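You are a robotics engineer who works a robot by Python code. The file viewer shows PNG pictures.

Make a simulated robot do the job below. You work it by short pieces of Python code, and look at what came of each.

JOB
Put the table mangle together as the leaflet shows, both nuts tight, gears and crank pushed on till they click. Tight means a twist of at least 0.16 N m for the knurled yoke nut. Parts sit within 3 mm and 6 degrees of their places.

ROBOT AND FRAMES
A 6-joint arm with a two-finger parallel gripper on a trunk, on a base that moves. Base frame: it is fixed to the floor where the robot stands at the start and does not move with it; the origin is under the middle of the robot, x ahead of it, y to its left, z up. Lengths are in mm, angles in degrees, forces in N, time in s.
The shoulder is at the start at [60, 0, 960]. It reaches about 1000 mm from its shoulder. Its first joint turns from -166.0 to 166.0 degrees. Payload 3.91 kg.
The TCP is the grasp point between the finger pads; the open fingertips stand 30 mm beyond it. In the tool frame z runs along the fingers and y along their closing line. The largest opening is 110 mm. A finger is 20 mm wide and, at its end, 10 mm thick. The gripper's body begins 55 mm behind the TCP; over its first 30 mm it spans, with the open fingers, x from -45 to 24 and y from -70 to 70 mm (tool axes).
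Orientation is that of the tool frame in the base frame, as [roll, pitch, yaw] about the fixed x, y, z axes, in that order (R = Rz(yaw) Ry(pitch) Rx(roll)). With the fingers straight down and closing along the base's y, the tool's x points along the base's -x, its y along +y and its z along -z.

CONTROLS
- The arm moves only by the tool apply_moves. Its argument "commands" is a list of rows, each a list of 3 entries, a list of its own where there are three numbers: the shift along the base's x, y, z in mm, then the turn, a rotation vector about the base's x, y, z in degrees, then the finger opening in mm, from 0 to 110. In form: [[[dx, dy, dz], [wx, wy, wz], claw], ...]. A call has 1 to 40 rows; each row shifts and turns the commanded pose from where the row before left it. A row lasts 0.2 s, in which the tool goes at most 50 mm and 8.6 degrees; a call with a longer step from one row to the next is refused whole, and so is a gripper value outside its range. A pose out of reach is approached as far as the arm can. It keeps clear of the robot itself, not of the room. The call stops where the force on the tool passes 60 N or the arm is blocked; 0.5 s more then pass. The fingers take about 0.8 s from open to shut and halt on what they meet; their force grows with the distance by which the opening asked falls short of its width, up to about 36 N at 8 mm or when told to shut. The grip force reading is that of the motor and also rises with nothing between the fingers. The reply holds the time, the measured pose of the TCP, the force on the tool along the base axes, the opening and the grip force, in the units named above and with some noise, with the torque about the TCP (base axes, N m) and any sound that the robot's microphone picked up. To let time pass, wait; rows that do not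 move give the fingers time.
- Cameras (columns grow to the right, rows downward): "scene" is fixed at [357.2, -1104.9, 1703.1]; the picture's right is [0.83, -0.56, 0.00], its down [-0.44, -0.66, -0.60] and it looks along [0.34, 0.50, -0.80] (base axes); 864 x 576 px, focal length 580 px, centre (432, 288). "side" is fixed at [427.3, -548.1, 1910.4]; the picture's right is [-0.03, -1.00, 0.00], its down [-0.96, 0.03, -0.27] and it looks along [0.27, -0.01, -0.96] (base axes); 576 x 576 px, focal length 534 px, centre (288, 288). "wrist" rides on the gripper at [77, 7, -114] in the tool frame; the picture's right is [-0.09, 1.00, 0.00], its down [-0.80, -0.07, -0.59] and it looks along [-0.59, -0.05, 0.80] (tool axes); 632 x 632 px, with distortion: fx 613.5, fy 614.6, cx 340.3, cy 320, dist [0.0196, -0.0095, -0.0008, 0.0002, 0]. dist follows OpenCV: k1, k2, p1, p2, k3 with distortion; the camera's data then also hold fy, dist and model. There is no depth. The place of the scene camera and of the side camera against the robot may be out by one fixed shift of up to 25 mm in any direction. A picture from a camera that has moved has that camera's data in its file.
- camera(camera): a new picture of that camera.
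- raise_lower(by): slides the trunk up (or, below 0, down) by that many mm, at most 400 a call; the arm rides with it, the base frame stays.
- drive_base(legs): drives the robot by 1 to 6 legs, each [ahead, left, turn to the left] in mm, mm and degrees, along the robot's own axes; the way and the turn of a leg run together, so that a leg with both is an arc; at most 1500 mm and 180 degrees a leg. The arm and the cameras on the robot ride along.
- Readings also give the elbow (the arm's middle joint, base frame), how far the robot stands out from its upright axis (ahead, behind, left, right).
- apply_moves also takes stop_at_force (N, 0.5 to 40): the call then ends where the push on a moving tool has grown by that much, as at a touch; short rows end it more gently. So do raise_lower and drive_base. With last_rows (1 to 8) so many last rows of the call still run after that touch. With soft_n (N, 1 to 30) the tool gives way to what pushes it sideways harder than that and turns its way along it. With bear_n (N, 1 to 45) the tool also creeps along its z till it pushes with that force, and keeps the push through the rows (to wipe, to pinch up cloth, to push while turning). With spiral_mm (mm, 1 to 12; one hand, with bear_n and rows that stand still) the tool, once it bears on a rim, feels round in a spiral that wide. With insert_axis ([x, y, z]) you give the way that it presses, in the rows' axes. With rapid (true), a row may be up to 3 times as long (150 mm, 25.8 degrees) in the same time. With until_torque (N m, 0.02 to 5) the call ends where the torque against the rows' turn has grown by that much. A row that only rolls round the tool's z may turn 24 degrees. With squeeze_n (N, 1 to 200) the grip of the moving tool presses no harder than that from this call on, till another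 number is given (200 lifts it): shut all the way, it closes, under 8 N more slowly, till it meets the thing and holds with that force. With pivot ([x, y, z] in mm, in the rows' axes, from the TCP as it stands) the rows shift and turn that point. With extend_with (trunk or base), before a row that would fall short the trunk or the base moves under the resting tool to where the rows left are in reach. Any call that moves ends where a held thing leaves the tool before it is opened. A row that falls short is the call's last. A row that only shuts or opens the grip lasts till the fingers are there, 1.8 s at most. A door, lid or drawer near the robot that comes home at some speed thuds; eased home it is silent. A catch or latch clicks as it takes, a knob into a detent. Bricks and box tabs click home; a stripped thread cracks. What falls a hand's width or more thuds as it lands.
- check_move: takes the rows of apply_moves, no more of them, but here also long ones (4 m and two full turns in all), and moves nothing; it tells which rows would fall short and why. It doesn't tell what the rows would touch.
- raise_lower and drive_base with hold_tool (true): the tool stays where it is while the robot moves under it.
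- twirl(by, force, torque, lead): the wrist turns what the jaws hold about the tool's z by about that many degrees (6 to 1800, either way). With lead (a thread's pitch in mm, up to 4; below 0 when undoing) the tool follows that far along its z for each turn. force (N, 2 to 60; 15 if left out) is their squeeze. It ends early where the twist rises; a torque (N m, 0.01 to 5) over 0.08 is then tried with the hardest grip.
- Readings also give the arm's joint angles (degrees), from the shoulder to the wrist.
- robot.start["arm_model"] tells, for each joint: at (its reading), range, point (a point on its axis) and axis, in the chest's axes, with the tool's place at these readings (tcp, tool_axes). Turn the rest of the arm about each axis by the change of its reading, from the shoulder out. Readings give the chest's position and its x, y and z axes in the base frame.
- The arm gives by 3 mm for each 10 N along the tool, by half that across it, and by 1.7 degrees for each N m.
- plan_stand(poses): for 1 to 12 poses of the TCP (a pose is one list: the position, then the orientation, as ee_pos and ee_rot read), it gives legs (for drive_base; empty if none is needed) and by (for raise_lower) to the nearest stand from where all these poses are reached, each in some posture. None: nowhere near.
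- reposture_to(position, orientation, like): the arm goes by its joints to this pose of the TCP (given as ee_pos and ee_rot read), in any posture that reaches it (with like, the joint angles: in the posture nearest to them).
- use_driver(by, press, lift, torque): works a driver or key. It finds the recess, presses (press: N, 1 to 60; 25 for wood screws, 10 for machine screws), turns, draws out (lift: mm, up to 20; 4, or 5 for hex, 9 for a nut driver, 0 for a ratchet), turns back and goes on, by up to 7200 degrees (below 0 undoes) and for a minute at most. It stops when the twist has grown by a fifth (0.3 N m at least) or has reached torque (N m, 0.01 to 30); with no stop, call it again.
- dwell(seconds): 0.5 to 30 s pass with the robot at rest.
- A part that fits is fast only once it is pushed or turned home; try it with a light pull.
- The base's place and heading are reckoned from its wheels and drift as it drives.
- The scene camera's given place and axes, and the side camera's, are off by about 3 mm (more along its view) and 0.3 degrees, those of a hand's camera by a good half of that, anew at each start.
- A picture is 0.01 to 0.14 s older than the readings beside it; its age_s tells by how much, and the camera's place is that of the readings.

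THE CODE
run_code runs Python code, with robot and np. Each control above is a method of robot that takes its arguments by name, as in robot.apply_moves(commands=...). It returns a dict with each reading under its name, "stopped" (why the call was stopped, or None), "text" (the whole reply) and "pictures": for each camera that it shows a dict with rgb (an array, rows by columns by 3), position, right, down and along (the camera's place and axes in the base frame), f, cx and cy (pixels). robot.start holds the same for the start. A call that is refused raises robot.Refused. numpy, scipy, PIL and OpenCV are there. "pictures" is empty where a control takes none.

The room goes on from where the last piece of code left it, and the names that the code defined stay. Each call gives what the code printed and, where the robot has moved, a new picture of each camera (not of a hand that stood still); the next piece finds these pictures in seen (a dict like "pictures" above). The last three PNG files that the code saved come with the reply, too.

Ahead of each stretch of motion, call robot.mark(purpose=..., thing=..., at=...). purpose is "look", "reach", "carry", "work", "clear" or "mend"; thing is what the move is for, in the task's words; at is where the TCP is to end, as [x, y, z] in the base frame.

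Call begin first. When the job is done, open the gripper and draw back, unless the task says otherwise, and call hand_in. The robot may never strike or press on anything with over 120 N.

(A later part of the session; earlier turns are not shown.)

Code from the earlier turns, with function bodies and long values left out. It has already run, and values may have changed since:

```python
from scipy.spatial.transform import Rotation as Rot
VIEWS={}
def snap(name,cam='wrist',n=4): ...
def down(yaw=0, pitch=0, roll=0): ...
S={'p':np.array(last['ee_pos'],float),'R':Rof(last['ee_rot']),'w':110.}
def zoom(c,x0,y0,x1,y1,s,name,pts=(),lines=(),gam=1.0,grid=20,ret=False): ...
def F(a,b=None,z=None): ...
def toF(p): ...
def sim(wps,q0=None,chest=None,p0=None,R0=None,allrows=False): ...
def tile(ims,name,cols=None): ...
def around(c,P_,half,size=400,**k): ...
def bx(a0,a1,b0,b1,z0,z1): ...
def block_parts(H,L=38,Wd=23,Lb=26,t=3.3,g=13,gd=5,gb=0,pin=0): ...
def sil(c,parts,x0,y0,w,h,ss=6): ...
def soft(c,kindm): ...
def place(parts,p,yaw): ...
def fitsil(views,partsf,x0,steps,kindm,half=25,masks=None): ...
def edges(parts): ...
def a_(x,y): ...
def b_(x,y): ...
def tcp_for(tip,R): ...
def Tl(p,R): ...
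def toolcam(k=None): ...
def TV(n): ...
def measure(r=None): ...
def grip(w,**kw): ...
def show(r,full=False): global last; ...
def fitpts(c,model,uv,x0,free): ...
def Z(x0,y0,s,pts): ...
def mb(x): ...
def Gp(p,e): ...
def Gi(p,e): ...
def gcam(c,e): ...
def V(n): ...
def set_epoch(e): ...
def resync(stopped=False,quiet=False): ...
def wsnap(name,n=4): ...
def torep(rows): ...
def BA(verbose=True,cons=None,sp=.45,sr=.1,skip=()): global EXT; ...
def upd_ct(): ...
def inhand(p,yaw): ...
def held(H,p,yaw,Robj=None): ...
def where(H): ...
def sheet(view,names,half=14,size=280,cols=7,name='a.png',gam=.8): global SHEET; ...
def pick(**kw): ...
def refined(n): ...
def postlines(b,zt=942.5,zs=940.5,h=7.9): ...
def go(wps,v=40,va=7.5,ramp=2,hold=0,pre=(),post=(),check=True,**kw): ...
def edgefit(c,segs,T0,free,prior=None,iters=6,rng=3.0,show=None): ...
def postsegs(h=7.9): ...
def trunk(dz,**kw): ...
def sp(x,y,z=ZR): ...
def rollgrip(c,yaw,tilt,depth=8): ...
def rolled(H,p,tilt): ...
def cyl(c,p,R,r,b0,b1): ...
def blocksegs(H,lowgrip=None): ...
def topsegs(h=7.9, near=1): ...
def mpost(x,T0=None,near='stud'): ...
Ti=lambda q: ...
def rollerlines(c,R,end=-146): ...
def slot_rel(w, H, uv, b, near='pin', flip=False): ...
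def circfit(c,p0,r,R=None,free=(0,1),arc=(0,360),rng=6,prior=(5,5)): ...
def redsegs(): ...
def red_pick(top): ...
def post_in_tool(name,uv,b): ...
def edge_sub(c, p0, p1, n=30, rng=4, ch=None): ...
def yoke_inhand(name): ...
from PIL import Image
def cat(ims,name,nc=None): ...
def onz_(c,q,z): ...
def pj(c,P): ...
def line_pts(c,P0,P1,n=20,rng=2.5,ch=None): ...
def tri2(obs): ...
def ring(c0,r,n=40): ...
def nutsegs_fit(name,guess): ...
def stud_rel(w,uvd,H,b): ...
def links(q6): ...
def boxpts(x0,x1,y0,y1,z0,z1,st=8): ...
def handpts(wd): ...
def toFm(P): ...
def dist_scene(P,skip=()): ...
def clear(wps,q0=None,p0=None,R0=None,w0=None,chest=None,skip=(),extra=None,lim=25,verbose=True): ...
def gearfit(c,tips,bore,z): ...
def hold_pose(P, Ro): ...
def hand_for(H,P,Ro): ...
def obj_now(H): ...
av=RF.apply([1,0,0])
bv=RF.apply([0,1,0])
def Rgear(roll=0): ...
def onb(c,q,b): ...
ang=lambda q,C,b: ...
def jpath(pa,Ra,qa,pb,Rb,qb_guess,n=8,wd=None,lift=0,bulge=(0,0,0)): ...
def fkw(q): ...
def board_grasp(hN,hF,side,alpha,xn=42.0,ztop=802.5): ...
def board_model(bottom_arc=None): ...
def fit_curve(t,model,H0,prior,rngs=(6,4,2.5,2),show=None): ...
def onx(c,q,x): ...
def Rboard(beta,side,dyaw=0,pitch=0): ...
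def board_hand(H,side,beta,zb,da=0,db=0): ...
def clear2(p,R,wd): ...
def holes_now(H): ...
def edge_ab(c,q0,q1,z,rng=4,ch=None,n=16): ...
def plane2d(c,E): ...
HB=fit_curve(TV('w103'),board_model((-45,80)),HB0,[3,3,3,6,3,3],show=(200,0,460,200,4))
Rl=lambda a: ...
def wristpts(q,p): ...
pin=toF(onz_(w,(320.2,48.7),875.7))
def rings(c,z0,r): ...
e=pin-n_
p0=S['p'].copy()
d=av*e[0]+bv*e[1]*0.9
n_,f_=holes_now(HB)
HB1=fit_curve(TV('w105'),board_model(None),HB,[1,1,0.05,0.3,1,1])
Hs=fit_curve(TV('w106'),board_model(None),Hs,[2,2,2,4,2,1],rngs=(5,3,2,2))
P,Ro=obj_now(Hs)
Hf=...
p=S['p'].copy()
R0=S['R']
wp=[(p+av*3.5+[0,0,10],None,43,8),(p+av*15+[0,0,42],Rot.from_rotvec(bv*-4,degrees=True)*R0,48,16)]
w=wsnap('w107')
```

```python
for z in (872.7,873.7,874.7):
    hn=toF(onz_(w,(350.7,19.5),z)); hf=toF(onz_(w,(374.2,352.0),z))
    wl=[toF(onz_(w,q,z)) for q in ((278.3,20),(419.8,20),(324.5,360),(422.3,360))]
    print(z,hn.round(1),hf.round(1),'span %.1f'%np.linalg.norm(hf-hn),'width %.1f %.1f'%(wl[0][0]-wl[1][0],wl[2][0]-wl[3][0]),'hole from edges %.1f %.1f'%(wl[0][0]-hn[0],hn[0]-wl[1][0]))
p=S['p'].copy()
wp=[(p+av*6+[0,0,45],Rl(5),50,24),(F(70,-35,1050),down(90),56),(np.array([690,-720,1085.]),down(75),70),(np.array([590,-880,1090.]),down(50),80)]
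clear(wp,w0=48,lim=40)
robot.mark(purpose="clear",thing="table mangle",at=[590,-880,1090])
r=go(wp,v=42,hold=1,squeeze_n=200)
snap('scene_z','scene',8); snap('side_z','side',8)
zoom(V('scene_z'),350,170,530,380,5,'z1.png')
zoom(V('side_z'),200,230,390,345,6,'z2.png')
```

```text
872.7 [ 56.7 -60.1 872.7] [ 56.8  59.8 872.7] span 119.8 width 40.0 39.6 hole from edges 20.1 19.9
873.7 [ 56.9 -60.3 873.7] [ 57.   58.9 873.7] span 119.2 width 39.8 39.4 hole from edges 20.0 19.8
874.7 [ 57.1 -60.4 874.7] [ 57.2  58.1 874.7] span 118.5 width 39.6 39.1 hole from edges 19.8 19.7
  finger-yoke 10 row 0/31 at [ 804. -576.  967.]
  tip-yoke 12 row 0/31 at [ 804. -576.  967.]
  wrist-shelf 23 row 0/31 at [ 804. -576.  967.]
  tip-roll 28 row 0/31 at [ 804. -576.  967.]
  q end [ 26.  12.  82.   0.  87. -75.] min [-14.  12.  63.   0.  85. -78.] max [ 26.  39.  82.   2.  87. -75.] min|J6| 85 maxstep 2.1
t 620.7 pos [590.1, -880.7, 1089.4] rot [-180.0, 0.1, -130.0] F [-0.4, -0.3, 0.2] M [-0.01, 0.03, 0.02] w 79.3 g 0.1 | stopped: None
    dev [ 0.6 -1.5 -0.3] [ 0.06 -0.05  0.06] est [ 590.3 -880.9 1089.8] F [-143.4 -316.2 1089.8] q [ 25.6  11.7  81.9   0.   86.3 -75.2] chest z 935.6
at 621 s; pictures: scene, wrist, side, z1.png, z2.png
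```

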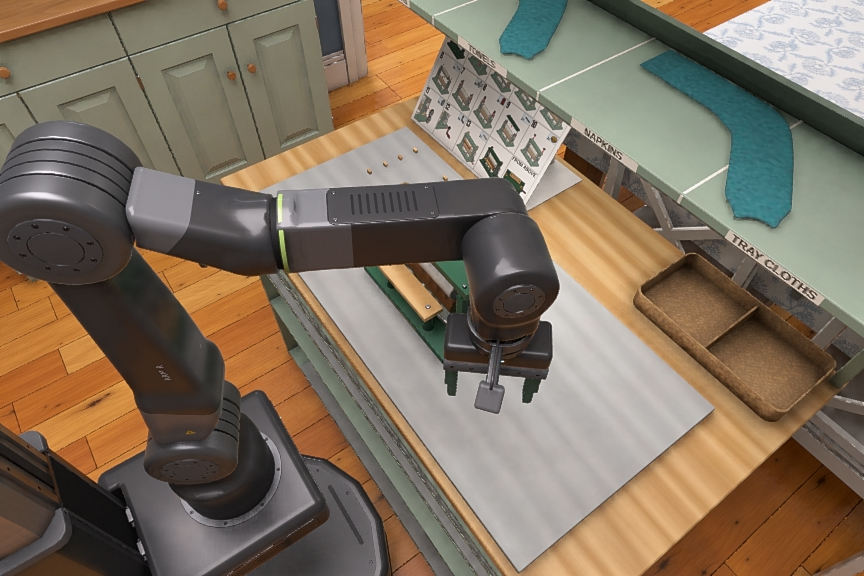

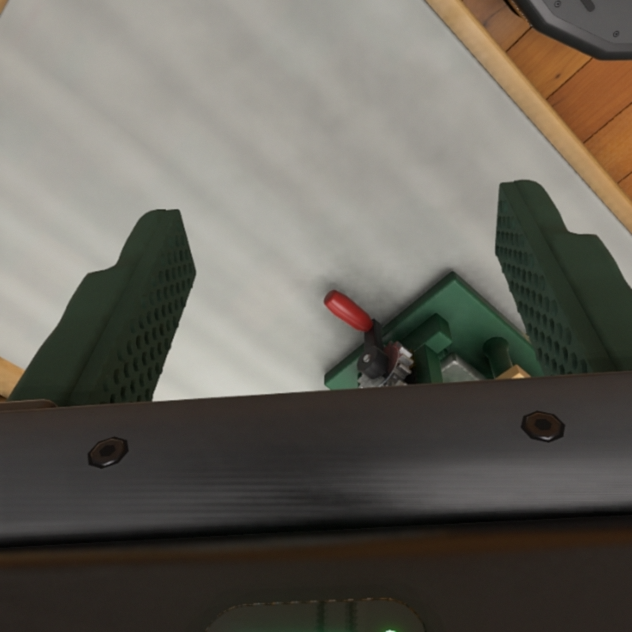

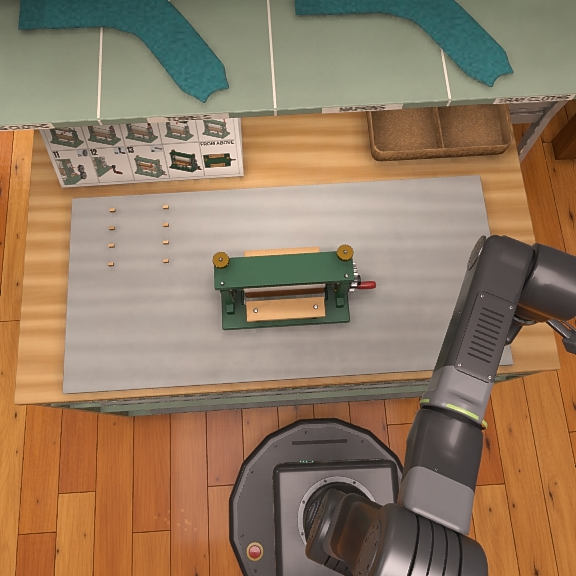

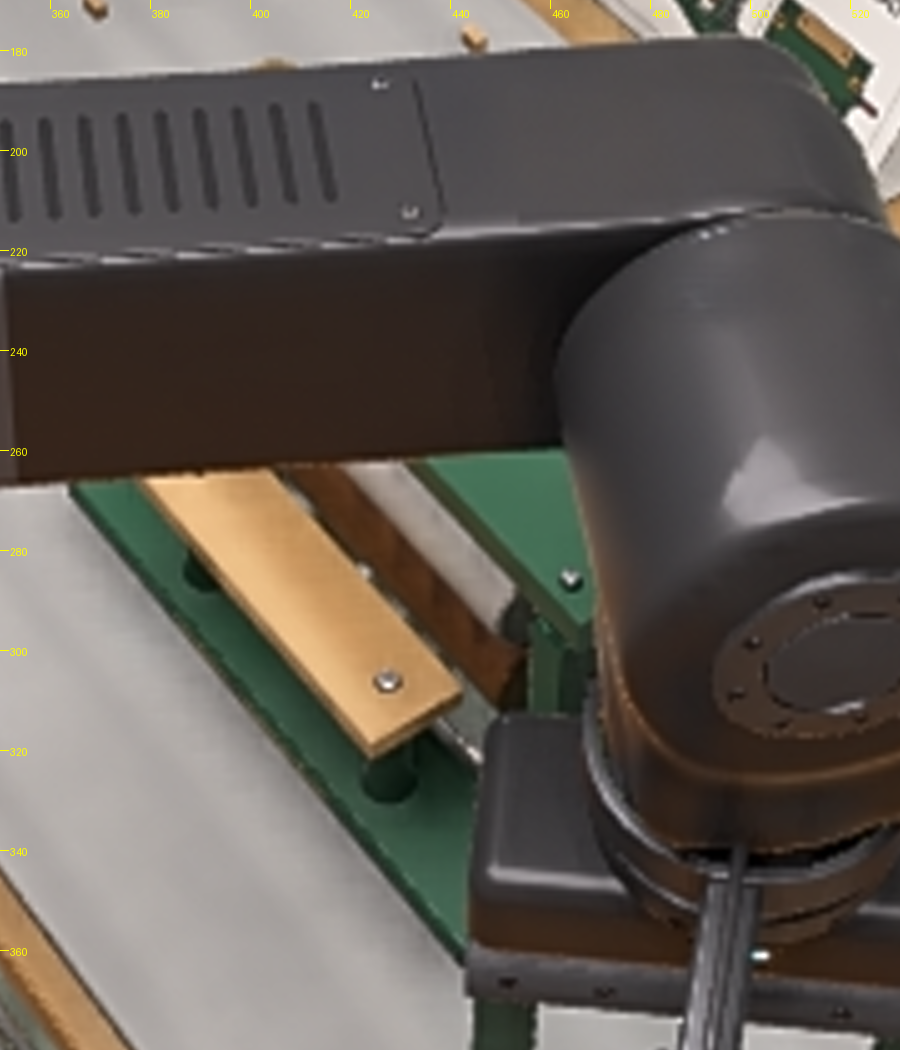

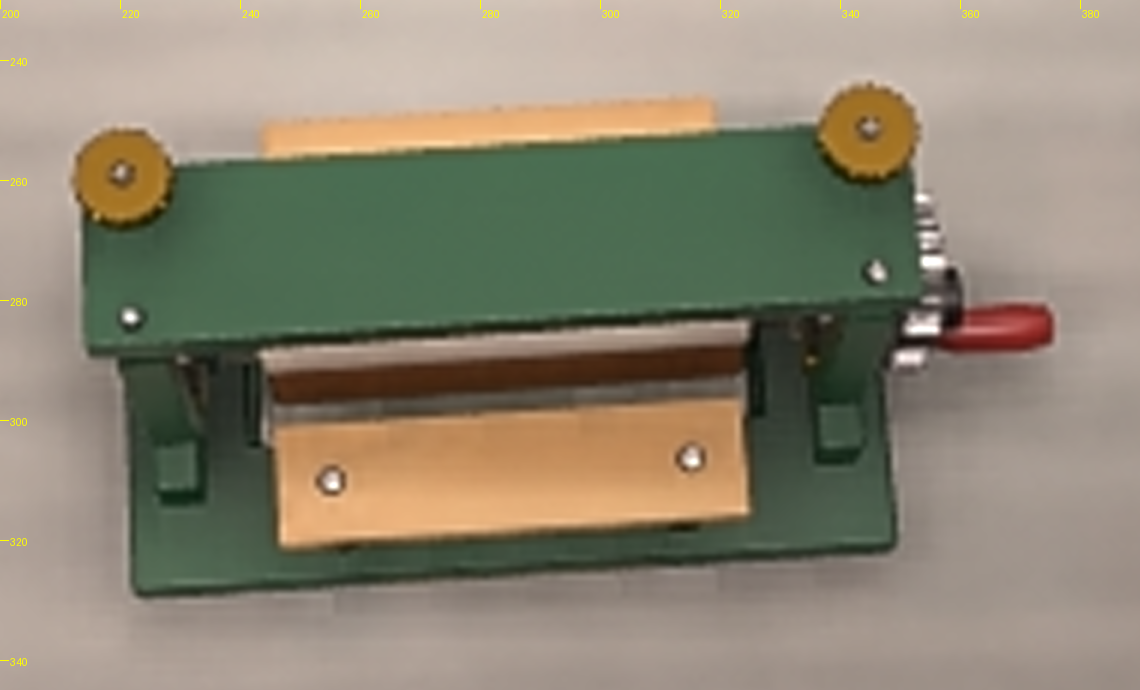

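```python
a=VIEWS['side0']['rgb'].astype(np.uint8); b=VIEWS['side_z']['rgb'].astype(np.uint8)
cat([Image.fromarray(a),Image.fromarray(b)],'z1.png')
Hd,e=tri2([(V('scene_f'),(497.3,360.3)),(V('side_z'),(374.8,284.0))]); print(toF(Hd),e)
Hh,e=tri2([(V('scene_f'),(485.6,333.8)),(V('side_z'),(359.8,279.2))]); print(toF(Hh),e)
print('crank off plumb',np.degrees(np.arctan2(toF(Hd)[0]-0,857-toF(Hd)[2])))
```

```text
[  -0.39040853 -193.83534159  820.90005151] [array([-0.04,  0.02]), array([ 0.01, -0.04])]
[   0.66903614 -156.67077842  858.75608999] [array([ 0.35, -0.17]), array([-0.07,  0.32])]
crank off plumb -0.619609997548849
at 621 s; pictures: z1.png
```

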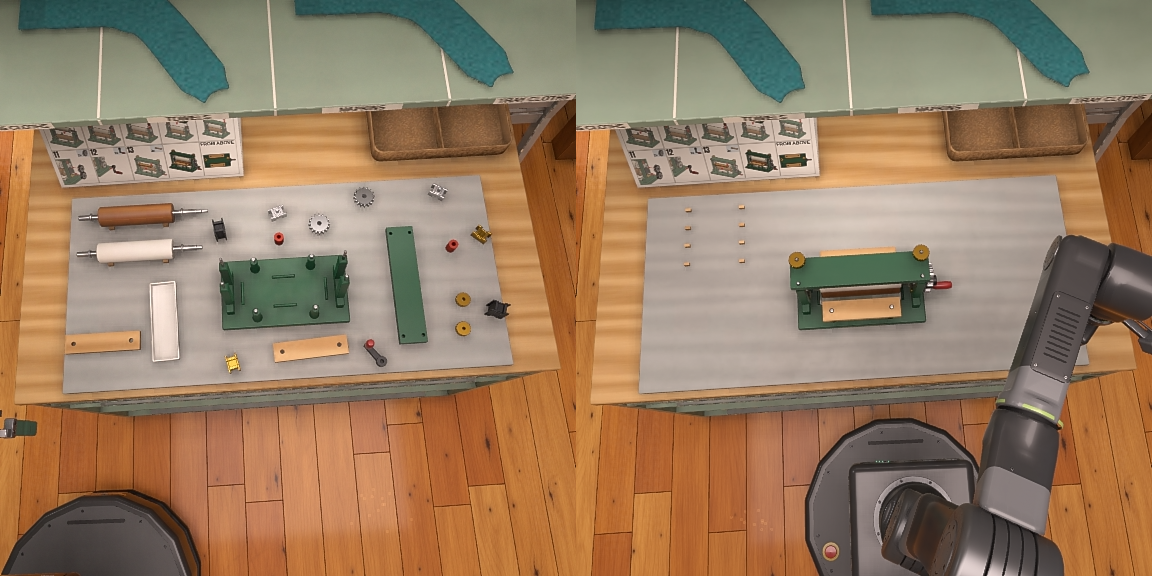

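Request:
hand_in()

```text
Handed in.
```

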